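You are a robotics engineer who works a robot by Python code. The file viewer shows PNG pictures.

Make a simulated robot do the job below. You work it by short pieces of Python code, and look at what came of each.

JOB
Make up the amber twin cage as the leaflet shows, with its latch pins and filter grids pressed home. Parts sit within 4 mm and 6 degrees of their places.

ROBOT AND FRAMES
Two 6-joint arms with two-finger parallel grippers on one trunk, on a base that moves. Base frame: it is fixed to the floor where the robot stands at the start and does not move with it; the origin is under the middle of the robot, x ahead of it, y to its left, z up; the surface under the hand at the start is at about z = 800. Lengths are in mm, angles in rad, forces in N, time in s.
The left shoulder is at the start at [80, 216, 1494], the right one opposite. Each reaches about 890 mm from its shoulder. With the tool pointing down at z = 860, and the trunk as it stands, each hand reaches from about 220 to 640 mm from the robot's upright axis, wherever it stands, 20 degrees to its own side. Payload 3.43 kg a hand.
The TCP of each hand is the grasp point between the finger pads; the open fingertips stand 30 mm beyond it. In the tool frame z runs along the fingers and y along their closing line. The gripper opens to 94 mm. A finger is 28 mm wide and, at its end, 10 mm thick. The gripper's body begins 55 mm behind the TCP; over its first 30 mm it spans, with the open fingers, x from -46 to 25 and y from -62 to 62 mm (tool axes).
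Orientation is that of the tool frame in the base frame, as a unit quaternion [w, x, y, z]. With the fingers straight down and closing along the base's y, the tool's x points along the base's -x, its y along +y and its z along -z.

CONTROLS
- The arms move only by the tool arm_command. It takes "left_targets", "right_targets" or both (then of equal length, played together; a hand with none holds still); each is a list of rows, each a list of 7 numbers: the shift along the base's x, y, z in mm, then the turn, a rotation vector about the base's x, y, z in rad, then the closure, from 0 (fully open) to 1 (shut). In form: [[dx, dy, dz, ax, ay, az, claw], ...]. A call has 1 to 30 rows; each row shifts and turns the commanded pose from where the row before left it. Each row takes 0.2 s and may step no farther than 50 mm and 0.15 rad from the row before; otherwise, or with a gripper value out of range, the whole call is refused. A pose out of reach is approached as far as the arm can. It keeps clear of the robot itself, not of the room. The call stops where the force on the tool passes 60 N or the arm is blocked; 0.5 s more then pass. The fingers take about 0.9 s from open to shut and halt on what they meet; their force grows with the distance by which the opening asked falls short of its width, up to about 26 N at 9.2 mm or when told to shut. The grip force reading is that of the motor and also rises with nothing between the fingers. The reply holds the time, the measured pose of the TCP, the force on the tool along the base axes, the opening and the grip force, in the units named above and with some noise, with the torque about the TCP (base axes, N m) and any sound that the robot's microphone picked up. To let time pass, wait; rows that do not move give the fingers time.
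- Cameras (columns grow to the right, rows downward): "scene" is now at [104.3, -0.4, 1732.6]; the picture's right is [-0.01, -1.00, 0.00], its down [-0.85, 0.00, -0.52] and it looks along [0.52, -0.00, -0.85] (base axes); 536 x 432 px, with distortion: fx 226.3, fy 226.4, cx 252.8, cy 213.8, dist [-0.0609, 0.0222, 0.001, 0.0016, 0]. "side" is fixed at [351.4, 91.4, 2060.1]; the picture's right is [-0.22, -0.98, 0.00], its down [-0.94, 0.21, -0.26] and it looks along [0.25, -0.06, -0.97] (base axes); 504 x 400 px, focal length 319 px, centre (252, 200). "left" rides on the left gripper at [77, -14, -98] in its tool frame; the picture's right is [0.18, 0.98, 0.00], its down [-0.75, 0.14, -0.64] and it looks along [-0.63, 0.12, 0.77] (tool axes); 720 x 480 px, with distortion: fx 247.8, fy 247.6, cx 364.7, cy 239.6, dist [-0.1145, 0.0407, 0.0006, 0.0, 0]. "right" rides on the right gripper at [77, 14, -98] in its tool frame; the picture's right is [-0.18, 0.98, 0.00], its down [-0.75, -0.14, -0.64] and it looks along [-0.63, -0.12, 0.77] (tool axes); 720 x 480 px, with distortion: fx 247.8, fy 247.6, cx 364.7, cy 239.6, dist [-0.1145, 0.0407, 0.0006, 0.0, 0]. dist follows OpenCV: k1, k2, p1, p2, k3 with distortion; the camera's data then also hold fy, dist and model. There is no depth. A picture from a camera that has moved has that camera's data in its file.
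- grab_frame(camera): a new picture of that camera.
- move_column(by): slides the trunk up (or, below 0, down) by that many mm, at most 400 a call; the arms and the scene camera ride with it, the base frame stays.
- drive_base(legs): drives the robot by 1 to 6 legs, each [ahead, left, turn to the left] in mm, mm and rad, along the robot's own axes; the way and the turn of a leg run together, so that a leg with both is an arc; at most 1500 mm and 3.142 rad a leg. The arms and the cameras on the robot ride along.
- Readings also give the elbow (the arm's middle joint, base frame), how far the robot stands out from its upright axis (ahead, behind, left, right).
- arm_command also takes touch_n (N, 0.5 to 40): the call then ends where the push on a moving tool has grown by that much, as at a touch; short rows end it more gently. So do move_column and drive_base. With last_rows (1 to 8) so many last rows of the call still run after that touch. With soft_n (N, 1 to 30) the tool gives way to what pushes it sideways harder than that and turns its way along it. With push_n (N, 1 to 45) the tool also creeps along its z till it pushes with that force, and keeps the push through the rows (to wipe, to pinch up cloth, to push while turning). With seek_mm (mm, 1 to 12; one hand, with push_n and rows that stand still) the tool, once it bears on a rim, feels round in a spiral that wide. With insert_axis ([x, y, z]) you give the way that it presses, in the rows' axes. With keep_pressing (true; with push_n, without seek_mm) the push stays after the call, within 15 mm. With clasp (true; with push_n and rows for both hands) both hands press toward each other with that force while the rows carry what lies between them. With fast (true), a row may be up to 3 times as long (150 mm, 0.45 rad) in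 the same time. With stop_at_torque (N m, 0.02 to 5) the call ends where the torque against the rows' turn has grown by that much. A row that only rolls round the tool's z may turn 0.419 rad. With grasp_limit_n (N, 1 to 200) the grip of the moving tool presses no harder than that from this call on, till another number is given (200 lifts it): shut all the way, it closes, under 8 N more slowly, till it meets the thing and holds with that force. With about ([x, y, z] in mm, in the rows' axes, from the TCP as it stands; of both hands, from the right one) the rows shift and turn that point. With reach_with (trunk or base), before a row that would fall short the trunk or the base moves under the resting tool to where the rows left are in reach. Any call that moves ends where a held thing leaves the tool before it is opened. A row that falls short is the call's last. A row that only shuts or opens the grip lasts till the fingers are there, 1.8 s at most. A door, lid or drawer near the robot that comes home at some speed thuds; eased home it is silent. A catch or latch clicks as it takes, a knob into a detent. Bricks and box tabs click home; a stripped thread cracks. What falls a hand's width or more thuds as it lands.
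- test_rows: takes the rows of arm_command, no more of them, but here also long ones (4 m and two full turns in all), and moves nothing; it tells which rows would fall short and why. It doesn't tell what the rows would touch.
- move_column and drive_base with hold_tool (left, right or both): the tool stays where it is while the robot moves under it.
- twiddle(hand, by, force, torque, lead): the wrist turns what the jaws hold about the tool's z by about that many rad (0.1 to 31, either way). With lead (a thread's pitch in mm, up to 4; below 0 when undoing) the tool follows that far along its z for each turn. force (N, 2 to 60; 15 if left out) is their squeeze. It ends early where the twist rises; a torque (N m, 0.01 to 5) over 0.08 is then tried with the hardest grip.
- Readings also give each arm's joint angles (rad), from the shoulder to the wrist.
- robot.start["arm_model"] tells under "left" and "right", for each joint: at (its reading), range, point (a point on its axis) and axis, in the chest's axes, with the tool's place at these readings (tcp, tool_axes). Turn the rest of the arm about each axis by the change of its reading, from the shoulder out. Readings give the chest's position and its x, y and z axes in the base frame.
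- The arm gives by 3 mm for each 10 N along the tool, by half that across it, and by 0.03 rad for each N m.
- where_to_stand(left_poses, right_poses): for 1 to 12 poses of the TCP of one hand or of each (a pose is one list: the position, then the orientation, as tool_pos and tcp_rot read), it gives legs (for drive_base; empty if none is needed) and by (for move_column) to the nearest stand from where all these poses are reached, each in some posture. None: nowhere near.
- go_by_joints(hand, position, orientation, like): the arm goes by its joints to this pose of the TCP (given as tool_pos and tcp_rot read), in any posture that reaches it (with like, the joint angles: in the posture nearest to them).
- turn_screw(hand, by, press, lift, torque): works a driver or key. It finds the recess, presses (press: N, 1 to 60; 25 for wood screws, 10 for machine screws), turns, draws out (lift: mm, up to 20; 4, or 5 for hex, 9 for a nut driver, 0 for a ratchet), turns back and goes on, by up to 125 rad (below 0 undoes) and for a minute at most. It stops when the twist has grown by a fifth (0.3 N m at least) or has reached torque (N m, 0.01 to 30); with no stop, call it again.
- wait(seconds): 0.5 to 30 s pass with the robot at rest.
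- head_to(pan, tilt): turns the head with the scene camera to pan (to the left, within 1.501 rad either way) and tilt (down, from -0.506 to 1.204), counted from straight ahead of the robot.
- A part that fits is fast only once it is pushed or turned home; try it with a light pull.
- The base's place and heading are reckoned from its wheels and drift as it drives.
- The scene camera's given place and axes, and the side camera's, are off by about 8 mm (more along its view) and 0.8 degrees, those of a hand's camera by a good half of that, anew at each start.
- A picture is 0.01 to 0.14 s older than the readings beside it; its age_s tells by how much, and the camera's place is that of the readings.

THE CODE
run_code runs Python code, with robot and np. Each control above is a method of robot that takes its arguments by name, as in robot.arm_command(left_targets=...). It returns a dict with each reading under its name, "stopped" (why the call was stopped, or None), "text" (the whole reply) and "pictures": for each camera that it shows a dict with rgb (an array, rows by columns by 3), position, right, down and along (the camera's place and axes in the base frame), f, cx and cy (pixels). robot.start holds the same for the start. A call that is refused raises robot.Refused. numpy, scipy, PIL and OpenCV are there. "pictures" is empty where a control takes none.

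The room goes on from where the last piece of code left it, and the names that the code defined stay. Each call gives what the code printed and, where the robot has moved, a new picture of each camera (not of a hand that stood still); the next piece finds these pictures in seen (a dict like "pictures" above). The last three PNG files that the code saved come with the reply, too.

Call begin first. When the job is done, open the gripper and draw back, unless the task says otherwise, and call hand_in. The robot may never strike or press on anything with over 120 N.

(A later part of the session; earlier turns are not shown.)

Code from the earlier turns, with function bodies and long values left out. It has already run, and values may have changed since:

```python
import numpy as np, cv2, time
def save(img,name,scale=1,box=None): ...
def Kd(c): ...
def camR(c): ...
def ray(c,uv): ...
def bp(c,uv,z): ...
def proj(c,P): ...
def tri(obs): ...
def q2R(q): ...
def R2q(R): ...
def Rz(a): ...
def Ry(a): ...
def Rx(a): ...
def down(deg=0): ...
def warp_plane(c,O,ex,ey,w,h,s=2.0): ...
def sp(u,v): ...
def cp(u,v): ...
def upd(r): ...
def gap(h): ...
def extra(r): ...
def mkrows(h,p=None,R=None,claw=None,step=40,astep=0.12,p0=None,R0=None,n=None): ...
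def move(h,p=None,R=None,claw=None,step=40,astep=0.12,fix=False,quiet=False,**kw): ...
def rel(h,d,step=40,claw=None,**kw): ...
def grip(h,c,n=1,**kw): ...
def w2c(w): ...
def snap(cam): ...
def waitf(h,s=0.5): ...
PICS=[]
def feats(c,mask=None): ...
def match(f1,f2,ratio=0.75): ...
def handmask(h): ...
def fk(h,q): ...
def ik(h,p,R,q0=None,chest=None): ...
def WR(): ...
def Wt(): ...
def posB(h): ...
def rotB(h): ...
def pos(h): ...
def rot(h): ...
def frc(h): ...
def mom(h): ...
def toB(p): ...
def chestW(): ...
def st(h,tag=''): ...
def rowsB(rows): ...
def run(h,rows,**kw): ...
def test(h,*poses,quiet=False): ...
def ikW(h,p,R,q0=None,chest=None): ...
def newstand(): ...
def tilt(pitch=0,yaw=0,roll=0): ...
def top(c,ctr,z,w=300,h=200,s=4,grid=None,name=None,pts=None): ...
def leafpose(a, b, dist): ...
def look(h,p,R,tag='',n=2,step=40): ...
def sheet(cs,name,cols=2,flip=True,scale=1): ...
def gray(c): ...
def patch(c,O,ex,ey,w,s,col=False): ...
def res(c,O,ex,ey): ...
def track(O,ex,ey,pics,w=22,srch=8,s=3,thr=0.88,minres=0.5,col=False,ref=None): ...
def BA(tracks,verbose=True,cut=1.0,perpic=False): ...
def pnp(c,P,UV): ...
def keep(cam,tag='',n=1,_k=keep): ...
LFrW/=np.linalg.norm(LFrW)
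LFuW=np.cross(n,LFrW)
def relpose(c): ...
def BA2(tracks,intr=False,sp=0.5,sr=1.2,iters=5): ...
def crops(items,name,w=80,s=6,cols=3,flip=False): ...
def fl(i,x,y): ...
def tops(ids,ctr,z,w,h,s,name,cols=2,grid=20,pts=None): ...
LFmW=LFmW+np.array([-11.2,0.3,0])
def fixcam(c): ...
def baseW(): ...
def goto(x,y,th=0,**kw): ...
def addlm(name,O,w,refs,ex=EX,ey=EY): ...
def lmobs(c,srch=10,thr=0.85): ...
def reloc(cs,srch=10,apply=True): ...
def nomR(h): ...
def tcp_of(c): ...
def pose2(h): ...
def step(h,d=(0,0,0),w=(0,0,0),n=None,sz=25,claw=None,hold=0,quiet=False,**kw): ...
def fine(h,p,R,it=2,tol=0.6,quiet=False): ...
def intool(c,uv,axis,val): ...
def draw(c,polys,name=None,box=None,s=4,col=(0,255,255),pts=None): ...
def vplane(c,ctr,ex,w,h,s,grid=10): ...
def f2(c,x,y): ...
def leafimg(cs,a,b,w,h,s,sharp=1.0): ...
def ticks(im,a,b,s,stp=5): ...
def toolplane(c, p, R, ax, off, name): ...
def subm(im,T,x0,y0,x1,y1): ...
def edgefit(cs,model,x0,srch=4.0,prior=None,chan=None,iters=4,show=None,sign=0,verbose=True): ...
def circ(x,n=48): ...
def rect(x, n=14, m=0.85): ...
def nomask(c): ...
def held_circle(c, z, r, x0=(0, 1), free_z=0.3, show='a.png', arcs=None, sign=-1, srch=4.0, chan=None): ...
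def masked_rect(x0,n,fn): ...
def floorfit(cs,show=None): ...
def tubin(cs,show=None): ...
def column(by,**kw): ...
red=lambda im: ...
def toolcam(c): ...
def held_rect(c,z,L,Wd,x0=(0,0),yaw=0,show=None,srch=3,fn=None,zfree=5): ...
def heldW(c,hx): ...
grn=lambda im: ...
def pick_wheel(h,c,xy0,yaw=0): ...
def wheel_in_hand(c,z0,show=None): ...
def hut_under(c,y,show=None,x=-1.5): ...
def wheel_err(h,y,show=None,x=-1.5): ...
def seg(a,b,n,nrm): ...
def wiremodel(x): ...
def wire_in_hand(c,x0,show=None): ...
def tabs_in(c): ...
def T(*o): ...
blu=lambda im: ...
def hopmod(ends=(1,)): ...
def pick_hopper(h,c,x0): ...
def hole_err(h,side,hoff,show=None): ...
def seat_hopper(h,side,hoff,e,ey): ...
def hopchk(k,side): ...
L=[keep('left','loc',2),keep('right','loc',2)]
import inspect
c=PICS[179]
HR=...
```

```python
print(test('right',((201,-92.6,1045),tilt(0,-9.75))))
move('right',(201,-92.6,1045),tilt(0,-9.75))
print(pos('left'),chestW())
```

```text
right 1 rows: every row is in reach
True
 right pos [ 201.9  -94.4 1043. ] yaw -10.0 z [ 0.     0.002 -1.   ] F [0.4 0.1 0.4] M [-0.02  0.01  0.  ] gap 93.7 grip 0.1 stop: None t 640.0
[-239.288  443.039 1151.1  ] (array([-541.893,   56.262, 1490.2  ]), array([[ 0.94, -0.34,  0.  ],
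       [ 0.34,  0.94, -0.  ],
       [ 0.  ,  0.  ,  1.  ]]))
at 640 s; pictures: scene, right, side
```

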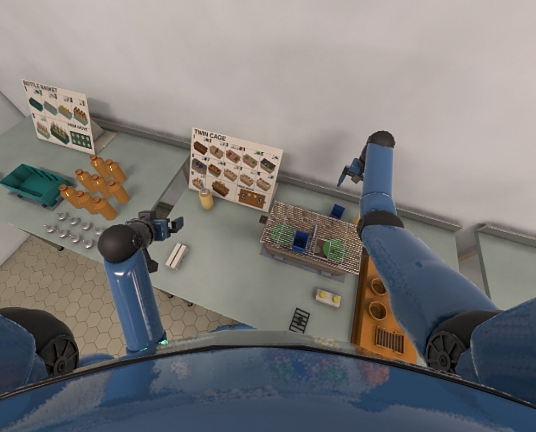

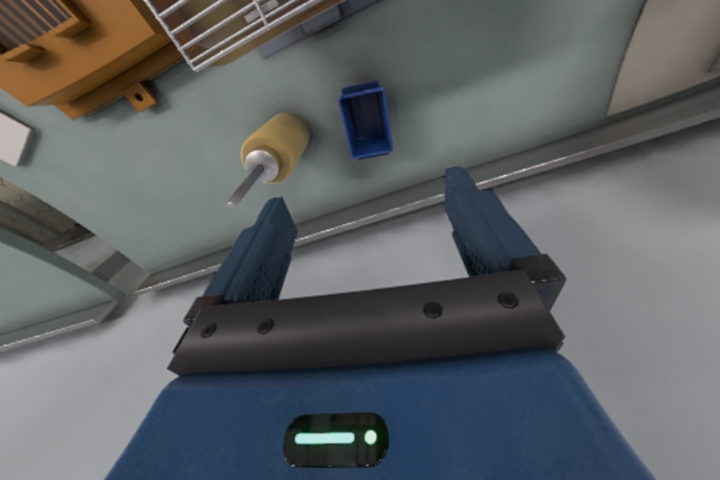

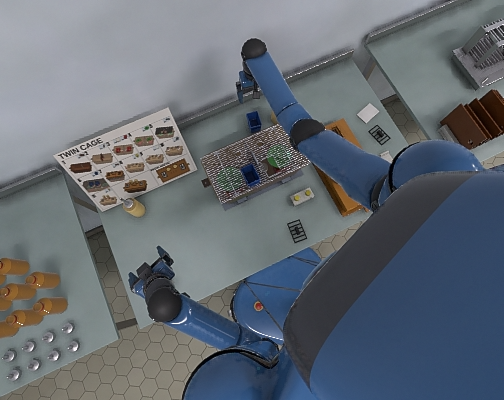

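```python
grip('right',w2c(70))
column(-105,touch_n=20)
upd(robot.wait(seconds=0.5));c=keep('right','hopR',2)
print(test('right',((201,-92.6,875),tilt(0,-9.75))))
HR=edgefit([c],hopmod(),HR,prior=[5,5,0.3,3,0.01,0.3],srch=3,chan=blu,sign=-1,show='a.png')
```

```text
grip right pos [ 202.1  -94.1 1042.7] yaw -10.0 z [-0.002  0.002 -1.   ] F [-0.8 -0.3  0.1] M [0.02 0.01 0.  ] gap 69.6 grip 0.1 stop: None t 640.8
column -105 None chest z 1385.2 L [-239.  444. 1047.] R [204. -93. 939.]
right 1 rows: every row is in reach
True
fit [200.66 -90.36 857.2   -9.64  68.    50.24] n 72 med 0.04 inl 1.0
at 648 s; pictures: scene, right, left, side, a.png
```

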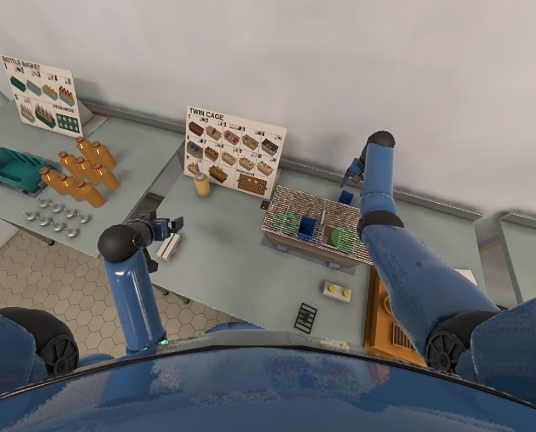

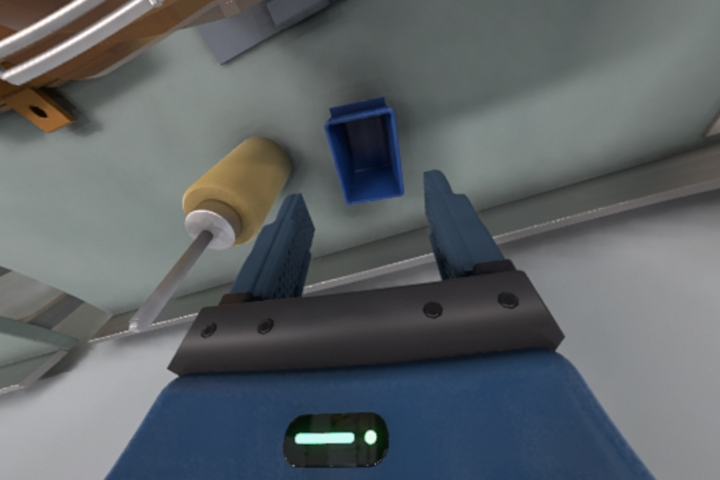

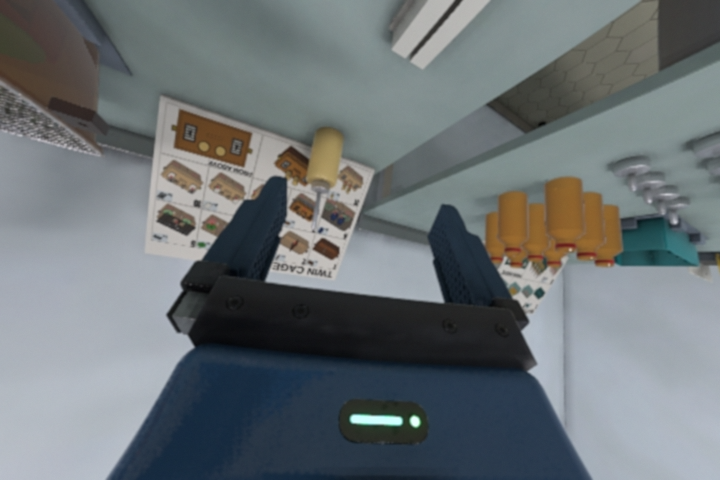

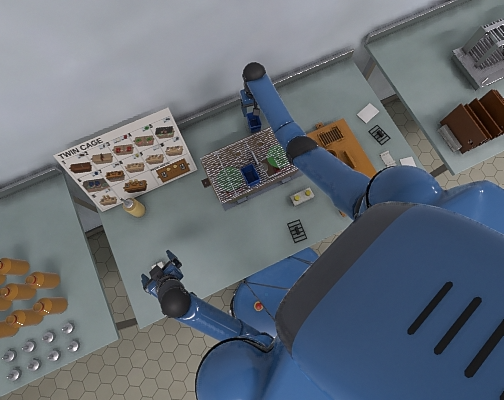

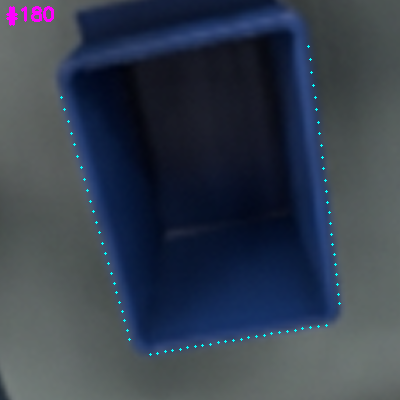

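```python
c,p0=pick_hopper('right',c,HR)
```

```text
fit [200.64 -90.36 857.24  -9.64  68.    50.21] n 72 med 0.04 inl 1.0
 right pos [201.1 -90.3 906.2] yaw -9.9 z [ 0.004 -0.003 -1.   ] F [-0.6  0.5 -0.5] M [-0.01 -0.03  0.01] gap 63.8 grip 0.0 stop: None t 650.1
fit [200.19 -90.14 857.18  -9.45  68.    49.65] n 72 med 0.1 inl 1.0
 right pos [198.6 -91.3 875.7] yaw -9.9 z [ 0.004 -0.001 -1.   ] F [-0.1 -0.2  0. ] M [-0.01  0.02  0.04] gap 63.8 grip 0.0 stop: None t 652.2
grip right pos [198.8 -91.1 876.2] yaw -9.9 z [ 0.005 -0.003 -1.   ] F [ 0.2 -0.6  1.3] M [-0.01  0.02  0.03] gap 49.1 grip 25.9 stop: None t 653.6
wait right pos [198.8 -91.1 876.2] yaw -9.9 z [ 0.004 -0.003 -1.   ] F [ 1.  -0.3  1. ] M [-0.   -0.01  0.01] gap 49.1 grip 25.9 stop: None t 654.1
[198.848 -89.688 876.788]
 right pos [198.3 -90.9 915.2] yaw -9.9 z [ 0.004 -0.003 -1.   ] F [ 0.1  0.3 -1.5] M [-0.03 -0.02 -0.01] gap 49.1 grip 25.6 stop: None t 655.6
at 656 s; pictures: scene, right, side, a.png
```

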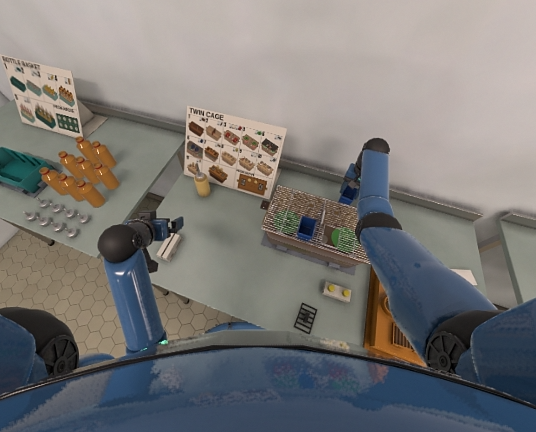

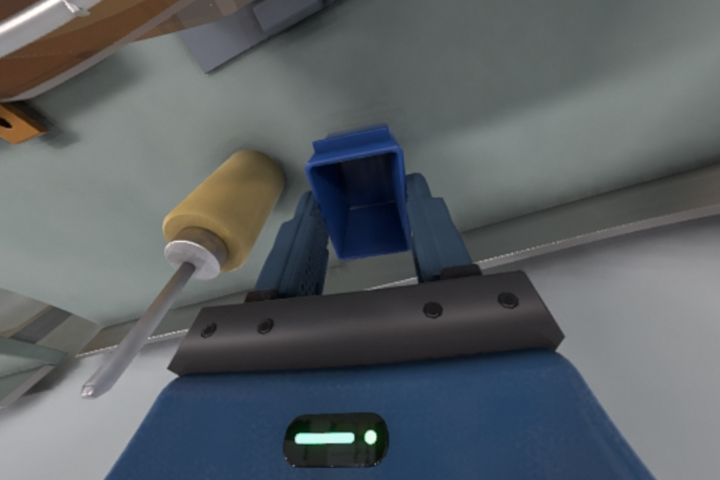

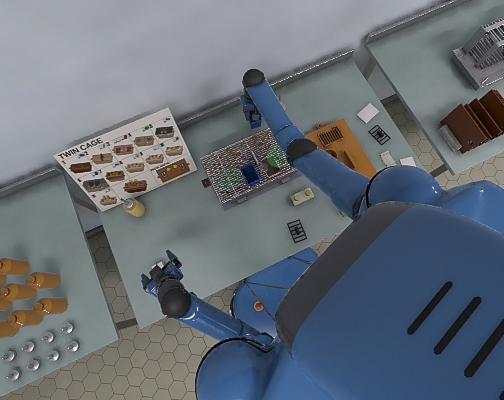

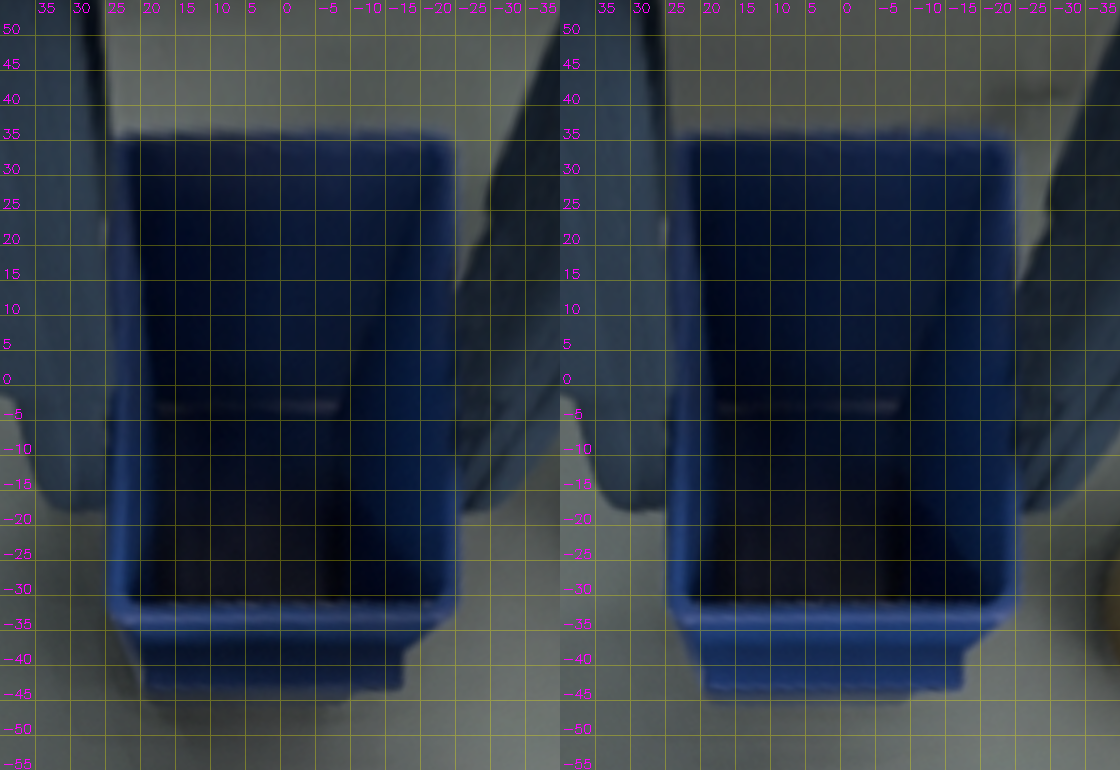

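```python
hoff=np.array([1.3,-0.25,-19.3])
column(105,touch_n=20)
print(test('right',((198,-91,1035),tilt(0,-9.9)),((100,-70,1033),tilt(0,0)),((-48,-42,1030),tilt(0,0))))
move('right',(198,-91,1035),tilt(0,-9.9),step=20)
```

```text
column 105 None chest z 1487.2 L [-239.  443. 1151.] R [ 199.  -90. 1021.]
right 4 rows: every row is in reach
True
 right pos [ 196.7  -90.6 1034. ] yaw -9.9 z [ 0.004 -0.003 -1.   ] F [ 0.  -0.7 -0.2] M [0.   0.01 0.  ] gap 49.1 grip 26.2 stop: None t 664.0
at 664 s; pictures: scene, right, left, side
```

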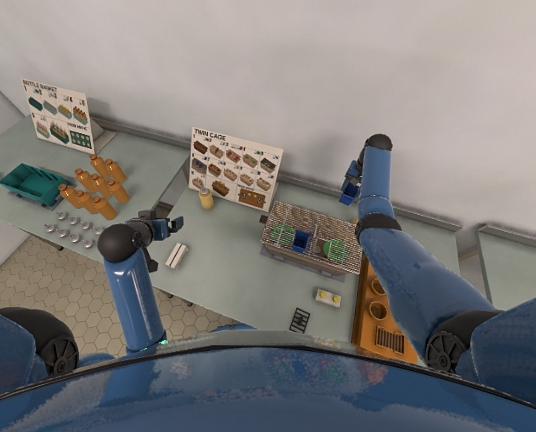

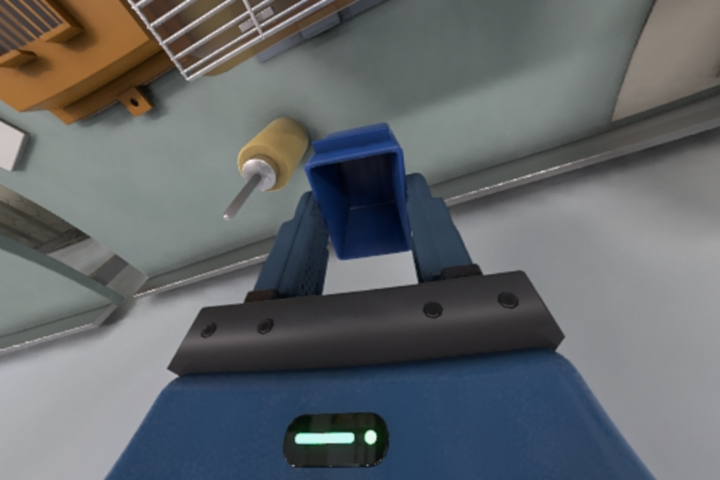

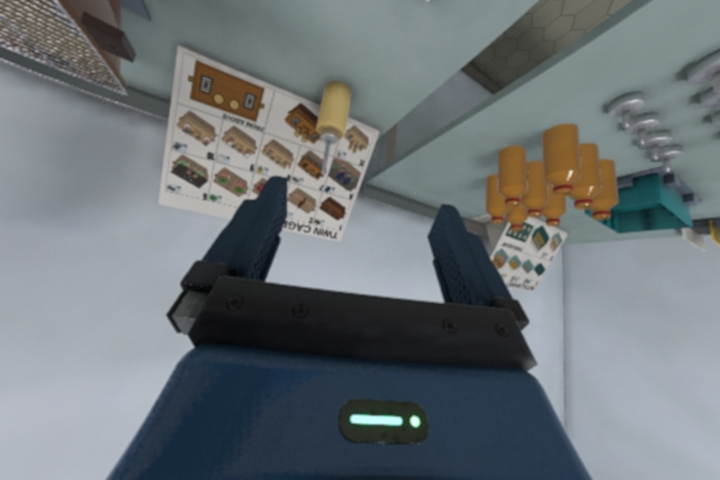

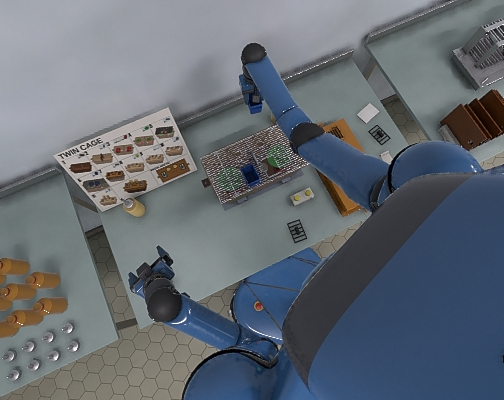

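```python
if pos('right')[2]>1028:
    move('right',(100,-65,1033),tilt(0,0),step=25)
    move('right',(-48.5,-42,1029),tilt(0,0),step=25)
    e,ey,c=hole_err('right',-1,hoff,show='a.png')
```

```text
right pos [ 101.1  -66.3 1033.9] yaw -0.1 z [ 0.     0.002 -1.   ] F [-0.2  0.5 -0.4] M [-0.01 -0.01  0.01] gap 49.1 grip 26.1 stop: None t 665.5
 right pos [ -46.9  -39.3 1026.4] yaw -0.1 z [ 0.002 -0.    -1.   ] F [-0.4  0.1 -1.2] M [-0.    0.03 -0.02] gap 49.1 grip 26.0 stop: None t 667.4
   !! off target by [ 1.569  2.711 -2.6  ]
fit [  0.43  -1.2  941.35   0.14   4.89   0.36 -84.18 -10.95  15.38  68.66 120.11 182.71  99.83] n 82 med 0.1 inl 0.94
tcp [ -47.537  -38.59  1026.64 ] hole [-47.027 -43.341 941.351] err [ 0.79  4.5  50.99] yaw err -0.09 axis [ 0. -0. -1.]
at 668 s; pictures: scene, right, side, a.png
```

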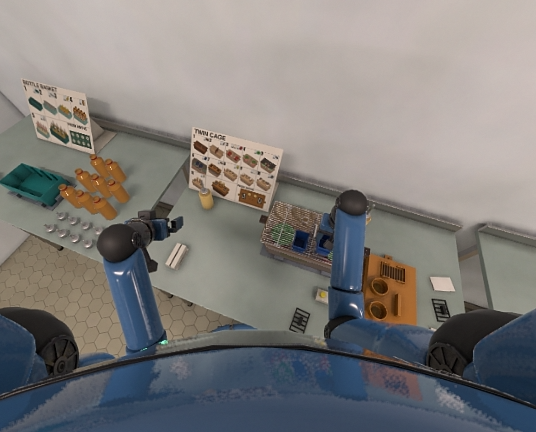

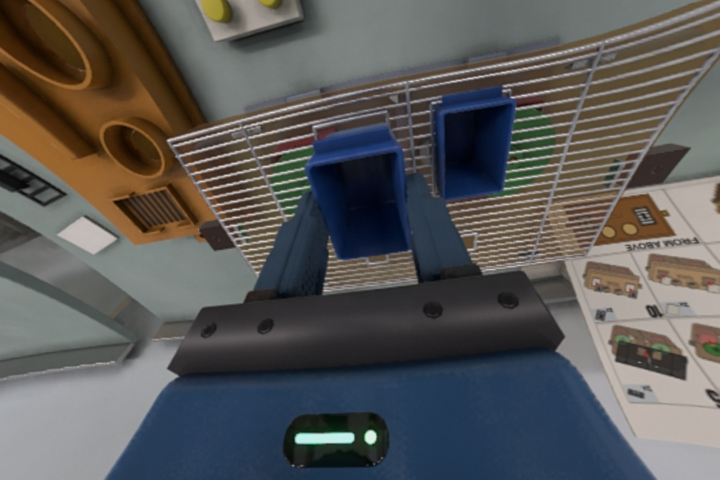

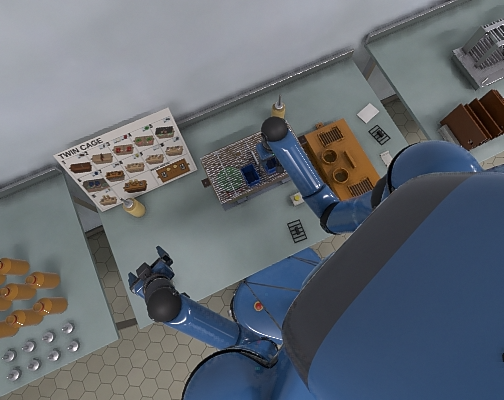

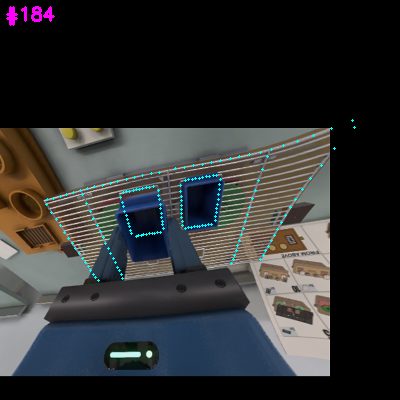

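```python
step('right',[-e[0],-e[1],-2],hold=2)
e,ey,c=hole_err('right',-1,hoff)
if np.abs(e[:2]).max()<2.5:
    print(seat_hopper('right',-1,hoff,e,ey))
```

```text
right pos [ -47.9  -44.4 1024.5] yaw -0.1 z [ 0.  0. -1.] F [ 0.9  0.1 -0.6] M [-0.01 -0.02  0.  ] gap 49.1 grip 26.2 stop: None t 668.8
fit [ -1.16  -0.91 940.22   0.06   3.83  -0.09 -84.18 -10.95  15.38  68.66 120.11 182.71  99.83] n 83 med 0.11 inl 0.93
tcp [ -50.338  -43.557 1024.444] hole [-48.678 -42.973 940.225] err [-0.35 -0.82 49.92] yaw err -0.1 axis [ 0.  0. -1.]
 right pos [-47.5 -45.5 998.1] yaw 0.3 z [-0.002 -0.002 -1.   ] F [ 0.5 -0.1  0.4] M [-0.02  0.   -0.02] gap 49.1 grip 25.8 stop: stopped in row 8 (right hand): the force on the tool changed by as much as was asked; the commanded pose now lies on the row's line, as far along as the tool got t 671.4
   >> stopped in row 8 (right hand): the force on the tool changed by as much as was asked; the commanded pose now lies on the row's line, as far along as the tool got
False
at 671 s; pictures: scene, right, side
```

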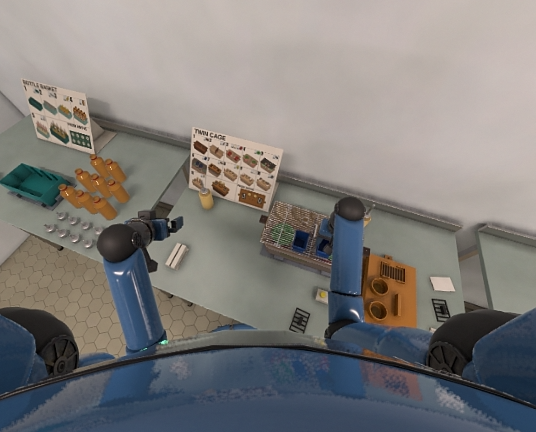

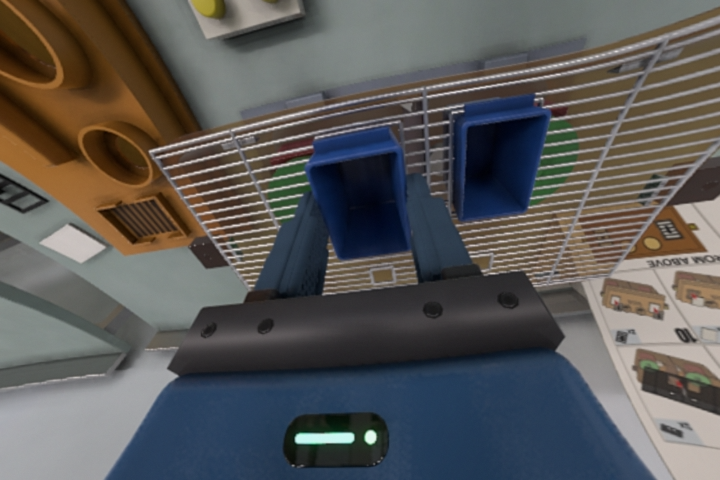

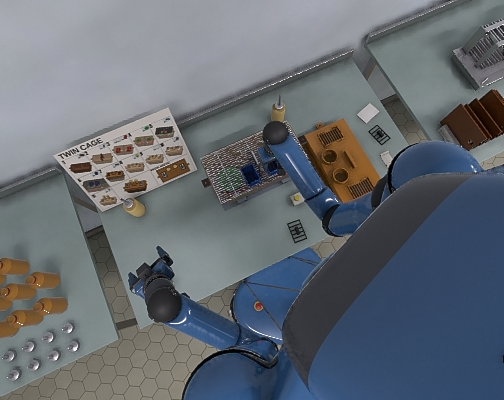

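```python
e,ey,c=hole_err('right',-1,hoff)
print(len(PICS)-1)
ks=[PICS[183],PICS[185],c]
save(np.hstack([top(toolcam(k),(0,0),-19.3,80,120,6,grid=5) for k in ks]),'a.png')
crops([(PICS[185],(360,180)),(c,(360,180))],'b.png',w=170,s=4,cols=2)
```

```text
fit [  0.79  -0.37 940.37   0.17   2.86   0.98 -84.18 -10.95  15.38  68.66 120.11 182.71  99.83] n 63 med 0.09 inl 0.95
tcp [-47.761 -43.832 997.684] hole [-46.648 -42.537 940.366] err [ 0.12 -1.56 23.02] yaw err 0.28 axis [-0.002 -0.001 -1.   ]
186
at 672 s; pictures: scene, side, a.png, b.png
```

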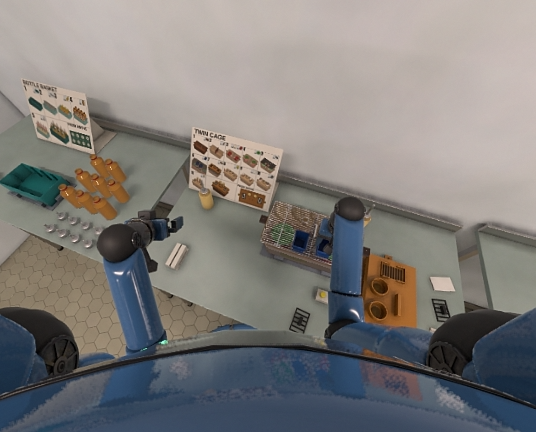

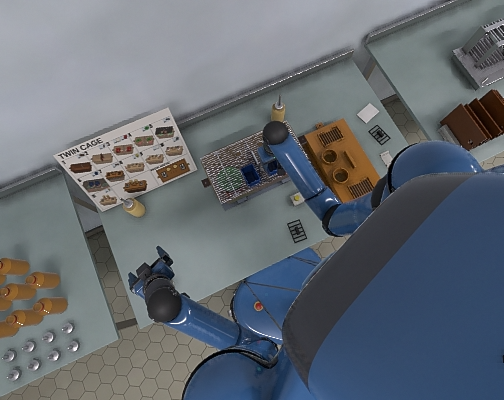

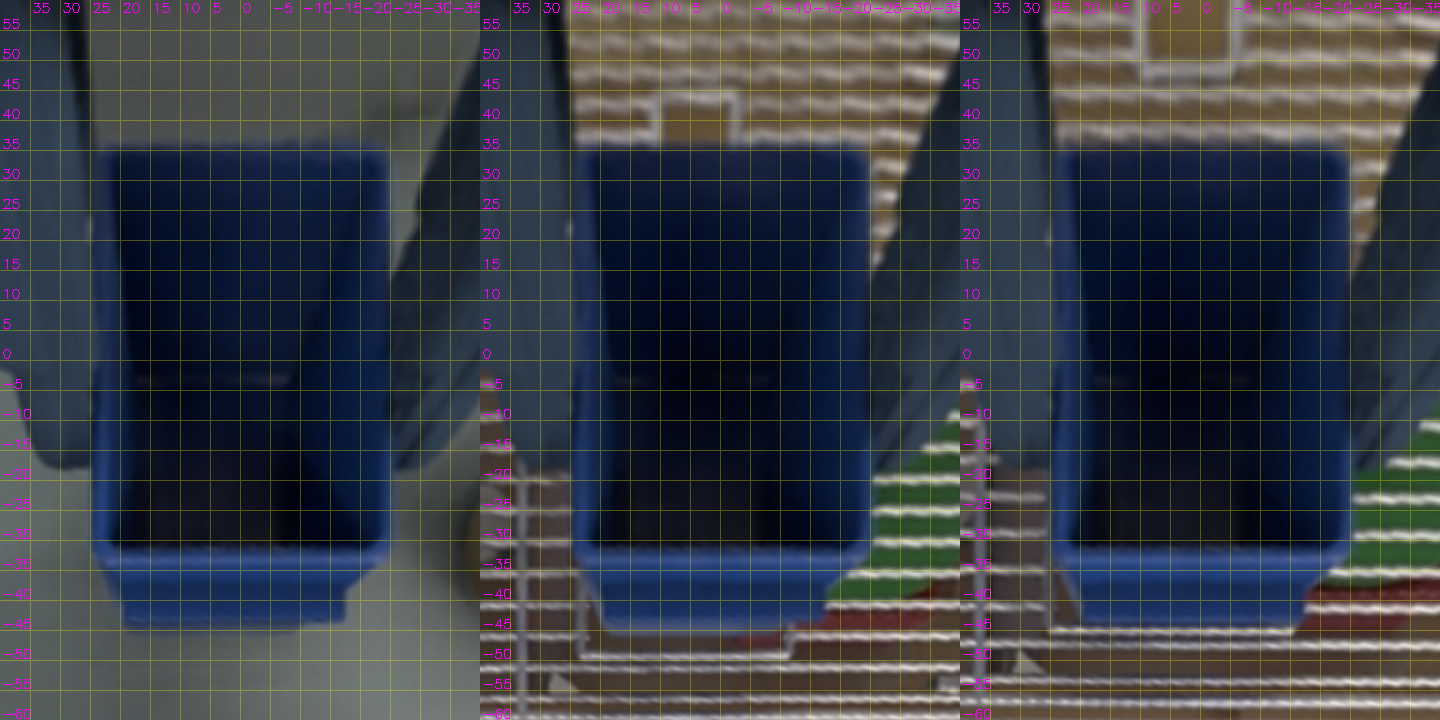

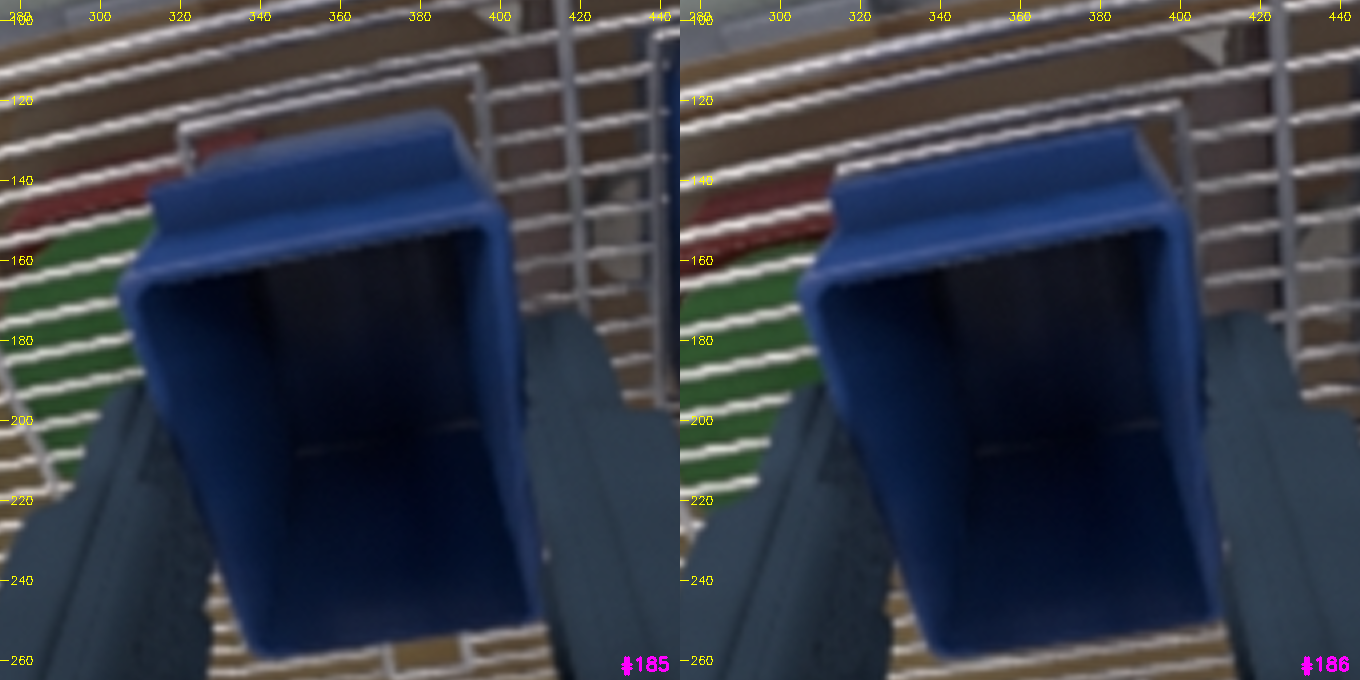

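```python
step('right',[-0.1,1.4,-3],w=[0,0,-np.radians(0.2)],hold=2,touch_n=3)
e,ey,c=hole_err('right',-1,hoff)
r=step('right',[-0.7*e[0],-0.7*e[1],-3],hold=2,touch_n=3)
r=step('right',[0,0,-20],sz=1,touch_n=3)
e,ey,c=hole_err('right',-1,hoff)
```

```text
right pos [-48.3 -43.5 995. ] yaw 0.3 z [-0.004 -0.002 -1.   ] F [-0.  -1.  -1.3] M [-0.   -0.01 -0.01] gap 49.1 grip 26.6 stop: None t 672.7
fit [  0.44  -1.05 941.42   0.06   6.45  -0.07 -84.18 -10.95  15.38  68.66 120.11 182.71  99.83] n 59 med 0.07 inl 0.97
tcp [-47.981 -43.147 995.51 ] hole [-47.084 -43.114 941.423] err [ 0.29 -0.37 19.78] yaw err 0.28 axis [-0.003 -0.003 -1.   ]
 right pos [-47.2 -43.4 990.4] yaw 0.2 z [ 0.  0. -1.] F [ 2.4  0.5 -0.7] M [-0.02 -0.05 -0.06] gap 49.1 grip 26.1 stop: None t 674.2
 right pos [-48.5 -43.1 981.5] yaw 0.2 z [-0.    -0.002 -1.   ] F [ 2.7  0.1 -0.2] M [ 0.04 -0.11 -0.04] gap 49.1 grip 25.7 stop: stopped in row 13 (right hand): the force on the tool changed by as much as was asked; the commanded pose now lies on the row's line, as far along as the tool got t 677.4
   >> stopped in row 13 (right hand): the force on the tool changed by as much as was asked; the commanded pose now lies on the row's line, as far along as the tool got
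fit [  0.7   -1.02 940.21   0.15   5.07   0.18 -84.18 -10.95  15.38  68.66 120.11 182.71  99.83] n 55 med 0.09 inl 0.95
tcp [-47.284 -42.469 980.09 ] hole [-46.755 -43.162 940.212] err [0.73 0.34 5.58] yaw err 0.2 axis [-0.001 -0.003 -1.   ]
at 678 s; pictures: scene, right, side
```

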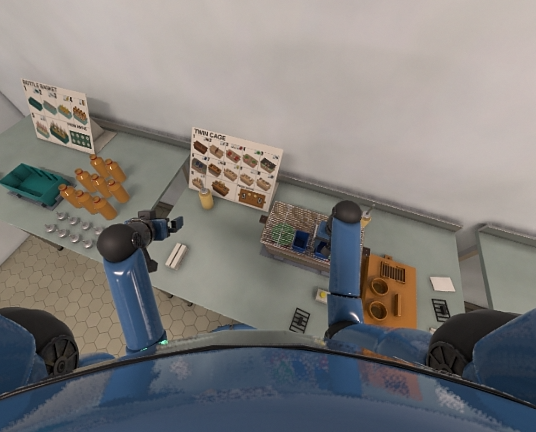

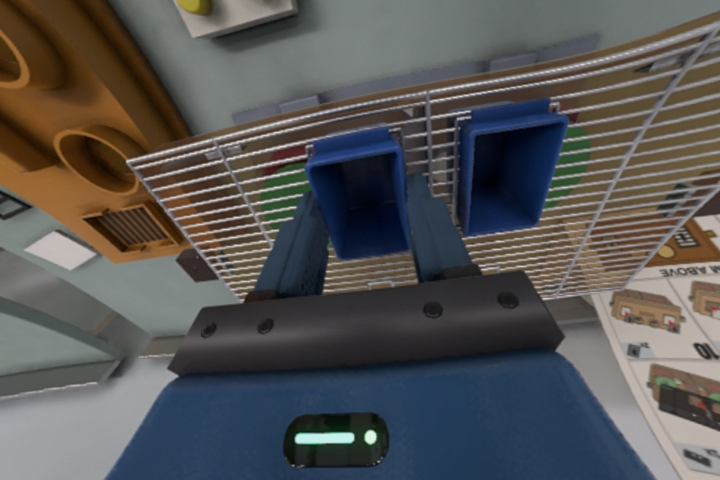

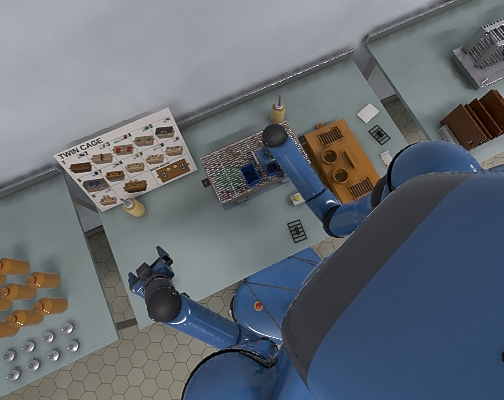

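```python
waitf('right')
step('right',[1.0,0,0],hold=2);waitf('right')
r=step('right',[0,0,-9],sz=0.8,touch_n=4);waitf('right')
e,ey,c=hole_err('right',-1,hoff)
```

```text
wait right pos [-48.5 -43.1 981.5] yaw 0.2 z [-0.    -0.002 -1.   ] F [ 2.2  0.7 -1. ] M [-0.   -0.09 -0.04] gap 49.1 grip 26.2 stop: None t 678.4
 right pos [-48.5 -43.1 981.5] yaw 0.2 z [-0.    -0.002 -1.   ] F [ 2.5  0.4 -0.5] M [ 0.01 -0.09 -0.08] gap 49.1 grip 25.5 stop: None t 679.0
wait right pos [-48.5 -43.1 981.6] yaw 0.2 z [-0.    -0.002 -1.   ] F [ 2.  -1.  -0.7] M [ 0.01 -0.1  -0.07] gap 49.1 grip 26.1 stop: None t 679.5
 right pos [-45.7 -42.5 973.1] yaw 0.2 z [-0.002  0.    -1.   ] F [2.  0.3 0.5] M [ 0.04 -0.07 -0.05] gap 49.1 grip 26.0 stop: None t 682.1
wait right pos [-45.8 -42.6 973.1] yaw 0.2 z [-0.002  0.    -1.   ] F [3.  0.6 1.1] M [-0.02 -0.08 -0.09] gap 49.1 grip 25.9 stop: None t 682.6
fit [  1.21  -1.73 941.5    0.1    1.19  -0.15 -84.18 -10.95  15.38  68.66 120.11 182.71  99.83] n 53 med 0.09 inl 0.96
tcp [-46.535 -43.085 973.864] hole [-46.281 -43.835 941.498] err [ 1.    0.42 -1.93] yaw err 0.17 axis [-0.001 -0.003 -1.   ]
at 683 s; pictures: scene, right, side
```

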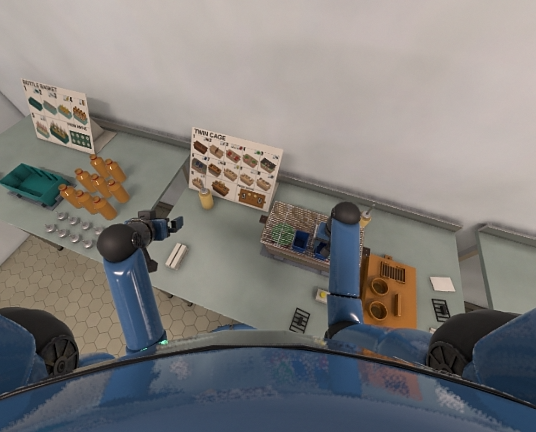

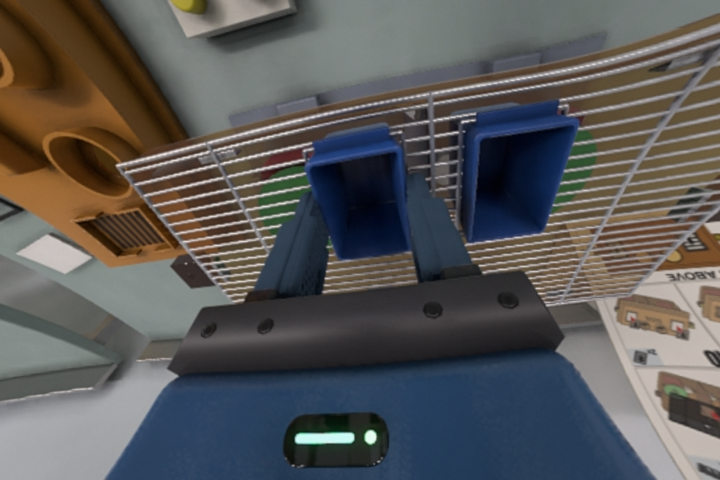

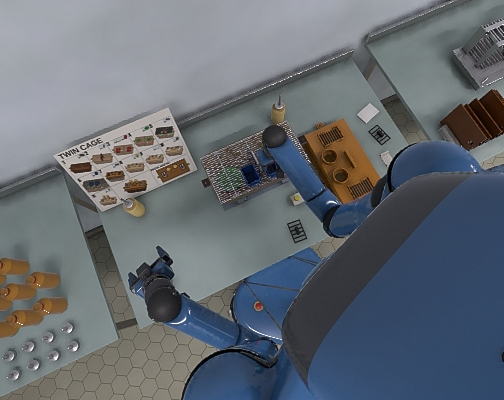

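```python
ks=[PICS[183],PICS[189],c]
save(np.hstack([top(toolcam(k),(0,0),-19.3,80,120,6,grid=5) for k in ks]),'a.png')
crops([(c,(360,180)),(c,(520,160))],'b.png',w=170,s=4,cols=2)
y=edgefit([nomask(c)],hopmod(),[-46.3,41,957,0,68,50],prior=[5,5,3,3,0.01,0.01],srch=3,chan=blu,sign=-1)
```

```text
fit [-44.18  41.34 954.48   0.2   68.    50.  ] n 71 med 0.11 inl 0.89
at 683 s; pictures: a.png, b.png
```

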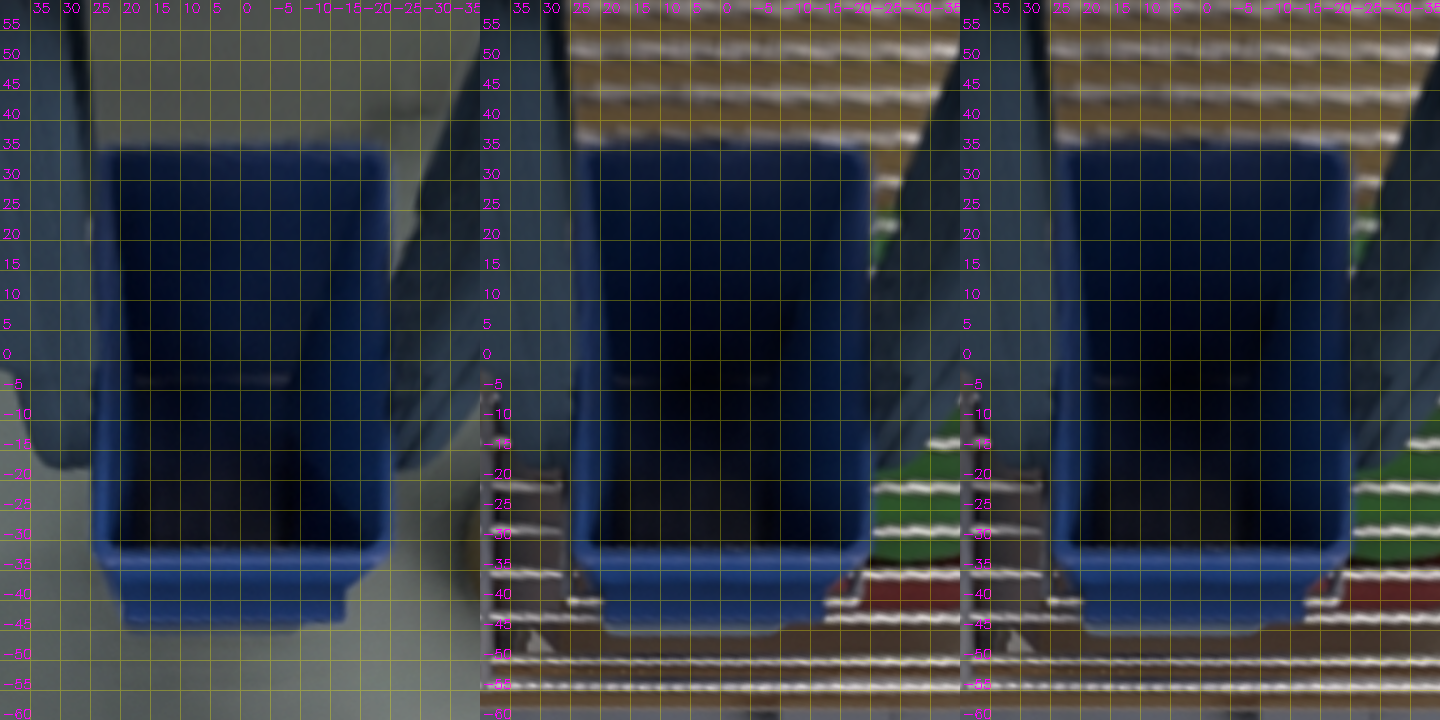

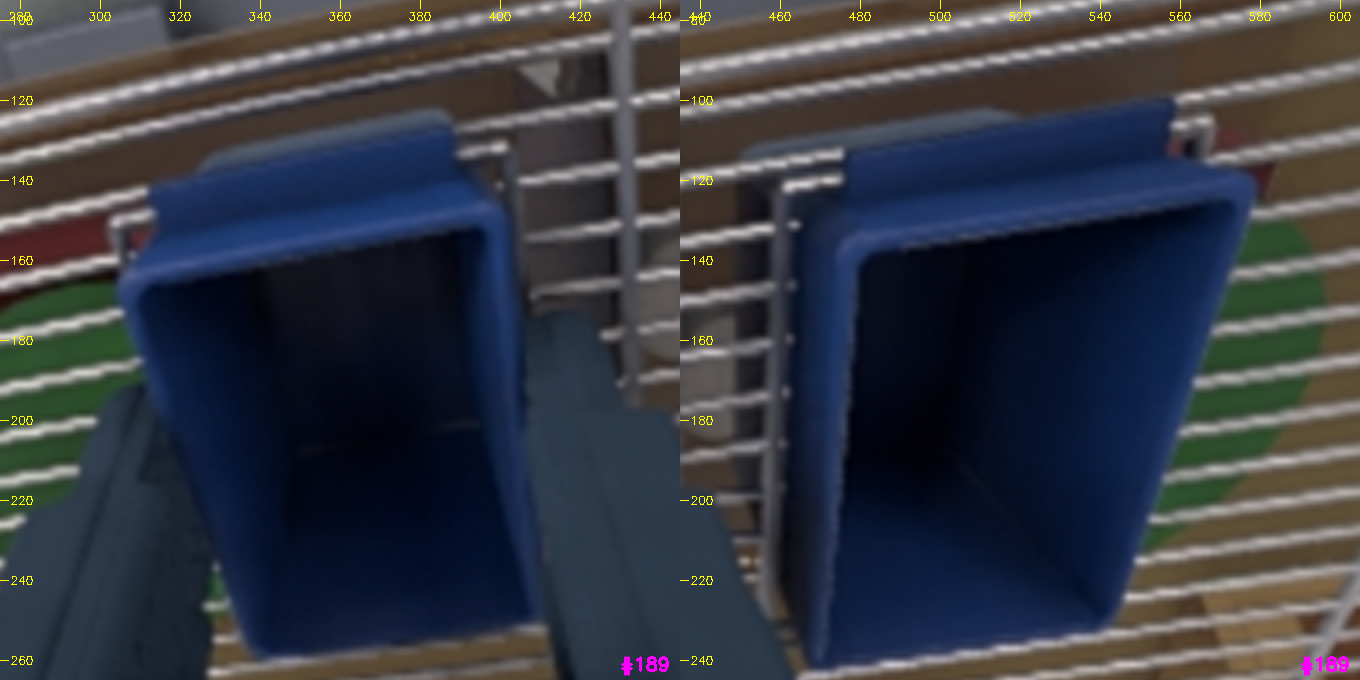

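```python
grip('right',w2c(57));waitf('right')
step('right',[0,0,55],sz=8,touch_n=6);waitf('right')
k=keep('right','hopchk',3);hopchk(k,-1);hopchk(k,1)
```

```text
grip right pos [-47.6 -42.9 973.8] yaw 0.1 z [-0.002 -0.002 -1.   ] F [-0.6  0.5  0. ] M [ 0.01 -0.02 -0.01] gap 56.7 grip 0.1 stop: None t 683.9
wait right pos [-47.1 -42.8 973.9] yaw 0.2 z [-0.002 -0.002 -1.   ] F [-0.4 -0.6 -0.8] M [0.01 0.03 0.  ] gap 56.7 grip 0.0 stop: None t 684.5
 right pos [ -47.5  -42.5 1023.7] yaw 0.2 z [-0.002 -0.002 -1.   ] F [ 0.1 -0.1  0.7] M [-0.   -0.02  0.  ] gap 56.7 grip 0.0 stop: None t 686.9
   >> right hand out of reach, approached as far as the arm can: row 7 (row 7: joint 5 at its end (1 is at the shoulder); short by 5.0 mm and 0.0 rad)
wait right pos [ -47.4  -42.6 1023.6] yaw 0.2 z [-0.002 -0.002 -1.   ] F [-0.4 -0.4  1. ] M [-0.02 -0.04  0.03] gap 56.7 grip 0.0 stop: None t 687.4
fit [  0.79  -1.95 940.91   0.04   3.6    0.09 -84.18 -10.95  15.38  68.66 120.11 182.71  99.83] n 67 med 0.09 inl 0.96
fit [-45.92 -44.04 954.81   0.03  68.    50.  ] n 72 med 0.09 inl 1.0
hopper - hole [ 0.83  -0.038 13.897] -0.013667269806199
fit [  0.79  -1.95 940.91   0.04   3.6    0.09 -84.18 -10.95  15.38  68.66 120.11 182.71  99.83] n 67 med 0.09 inl 0.96
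fit [-52.02  34.76 964.87   0.25  68.    50.  ] n 67 med 0.07 inl 0.94
hopper - hole [-5.219 -5.278 23.958] 0.21493149979436785
at 687 s; pictures: scene, right, side
```

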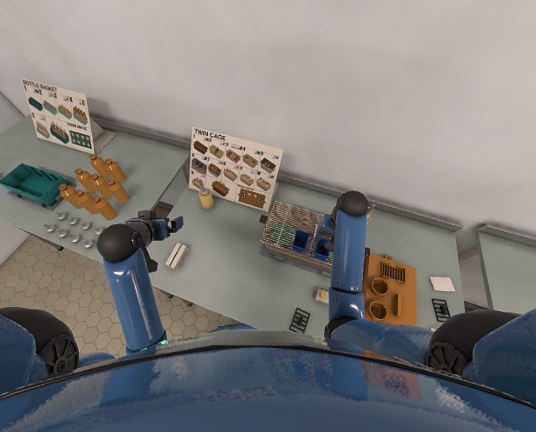

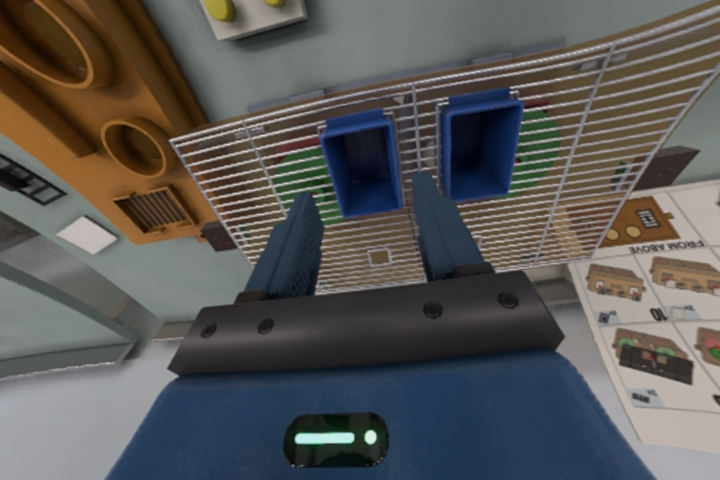

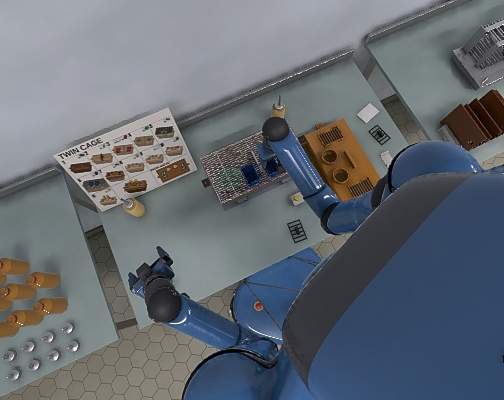

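```python
tabs_in(k)
tops([k['id']],(0,0),939.5,460,240,3,'a.png',cols=1,grid=20)
print([(i,PICS[i].get('tag')) for i in range(8,20)])
```

```text
fit [ -1.01  -1.23 939.25  -0.04 214.01] n 26 med 0.06 inl 1.0
(cs, a, b, w, h, s, sharp=1.0)
[(8, ''), (9, ''), (10, ''), (11, 'leaf'), (12, 'leaf'), (13, 'leaf'), (14, 'leaf'), (15, 'leaf'), (16, 'leaf'), (17, 'leaf'), (18, 'survey'), (19, 'survey')]
at 687 s; pictures: a.png
```

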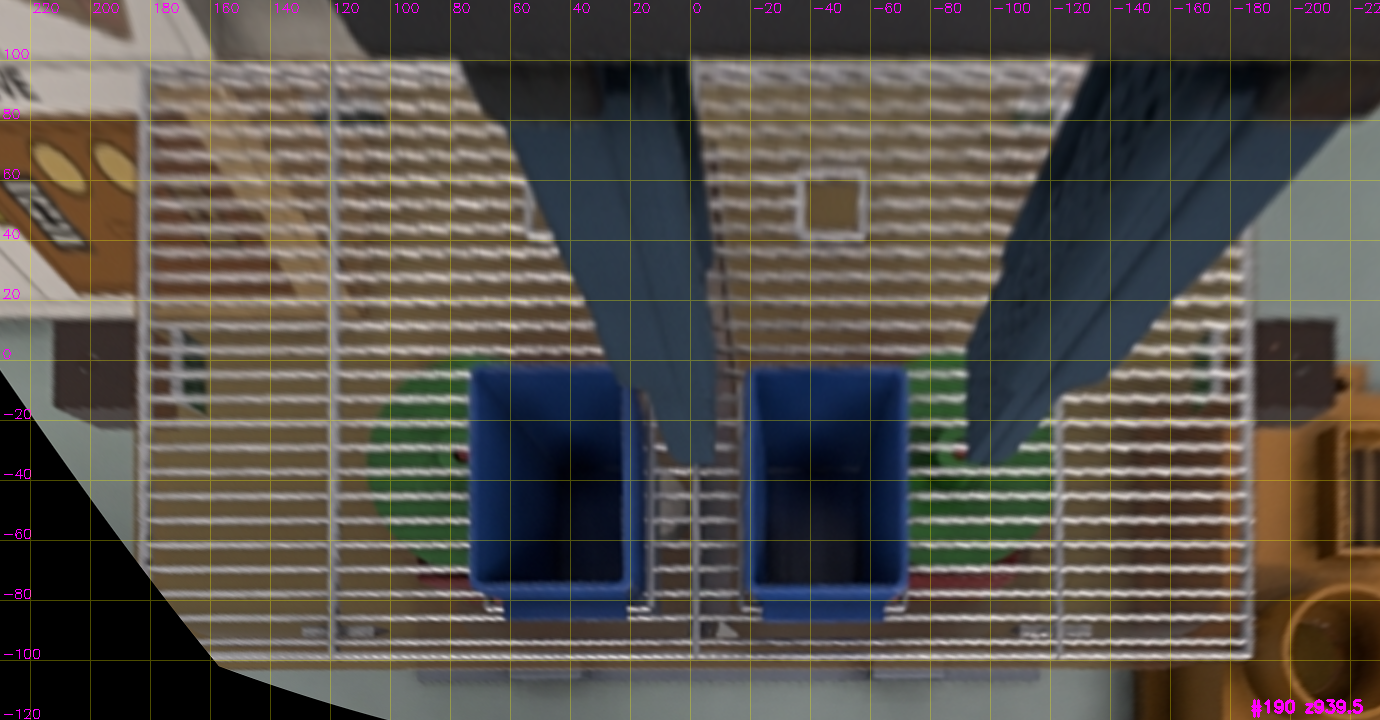

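```python
cs=[PICS[i] for i in range(11,18)]
print(LFmW,LFrW,LFuW)
for c in cs: print(c['id'],c['position'].round(0))
save(leafimg([PICS[11]],0,0,420,290,3.2,0.5),'a.png')
sheet([PICS[i] for i in (33,59,60,61,113,115)],'b.png',cols=2)
```

```text
[213.52  426.919 976.854] [-0. -1.  0.] [ 0.499 -0.     0.867]
11 [  55.  325. 1072.]
12 [  60.  427. 1078.]
13 [  57.  538. 1080.]
14 [  30.  543. 1080.]
15 [  33.  417. 1081.]
16 [  29.  306. 1041.]
17 [-14. 307. 967.]
at 687 s; pictures: a.png, b.png
```

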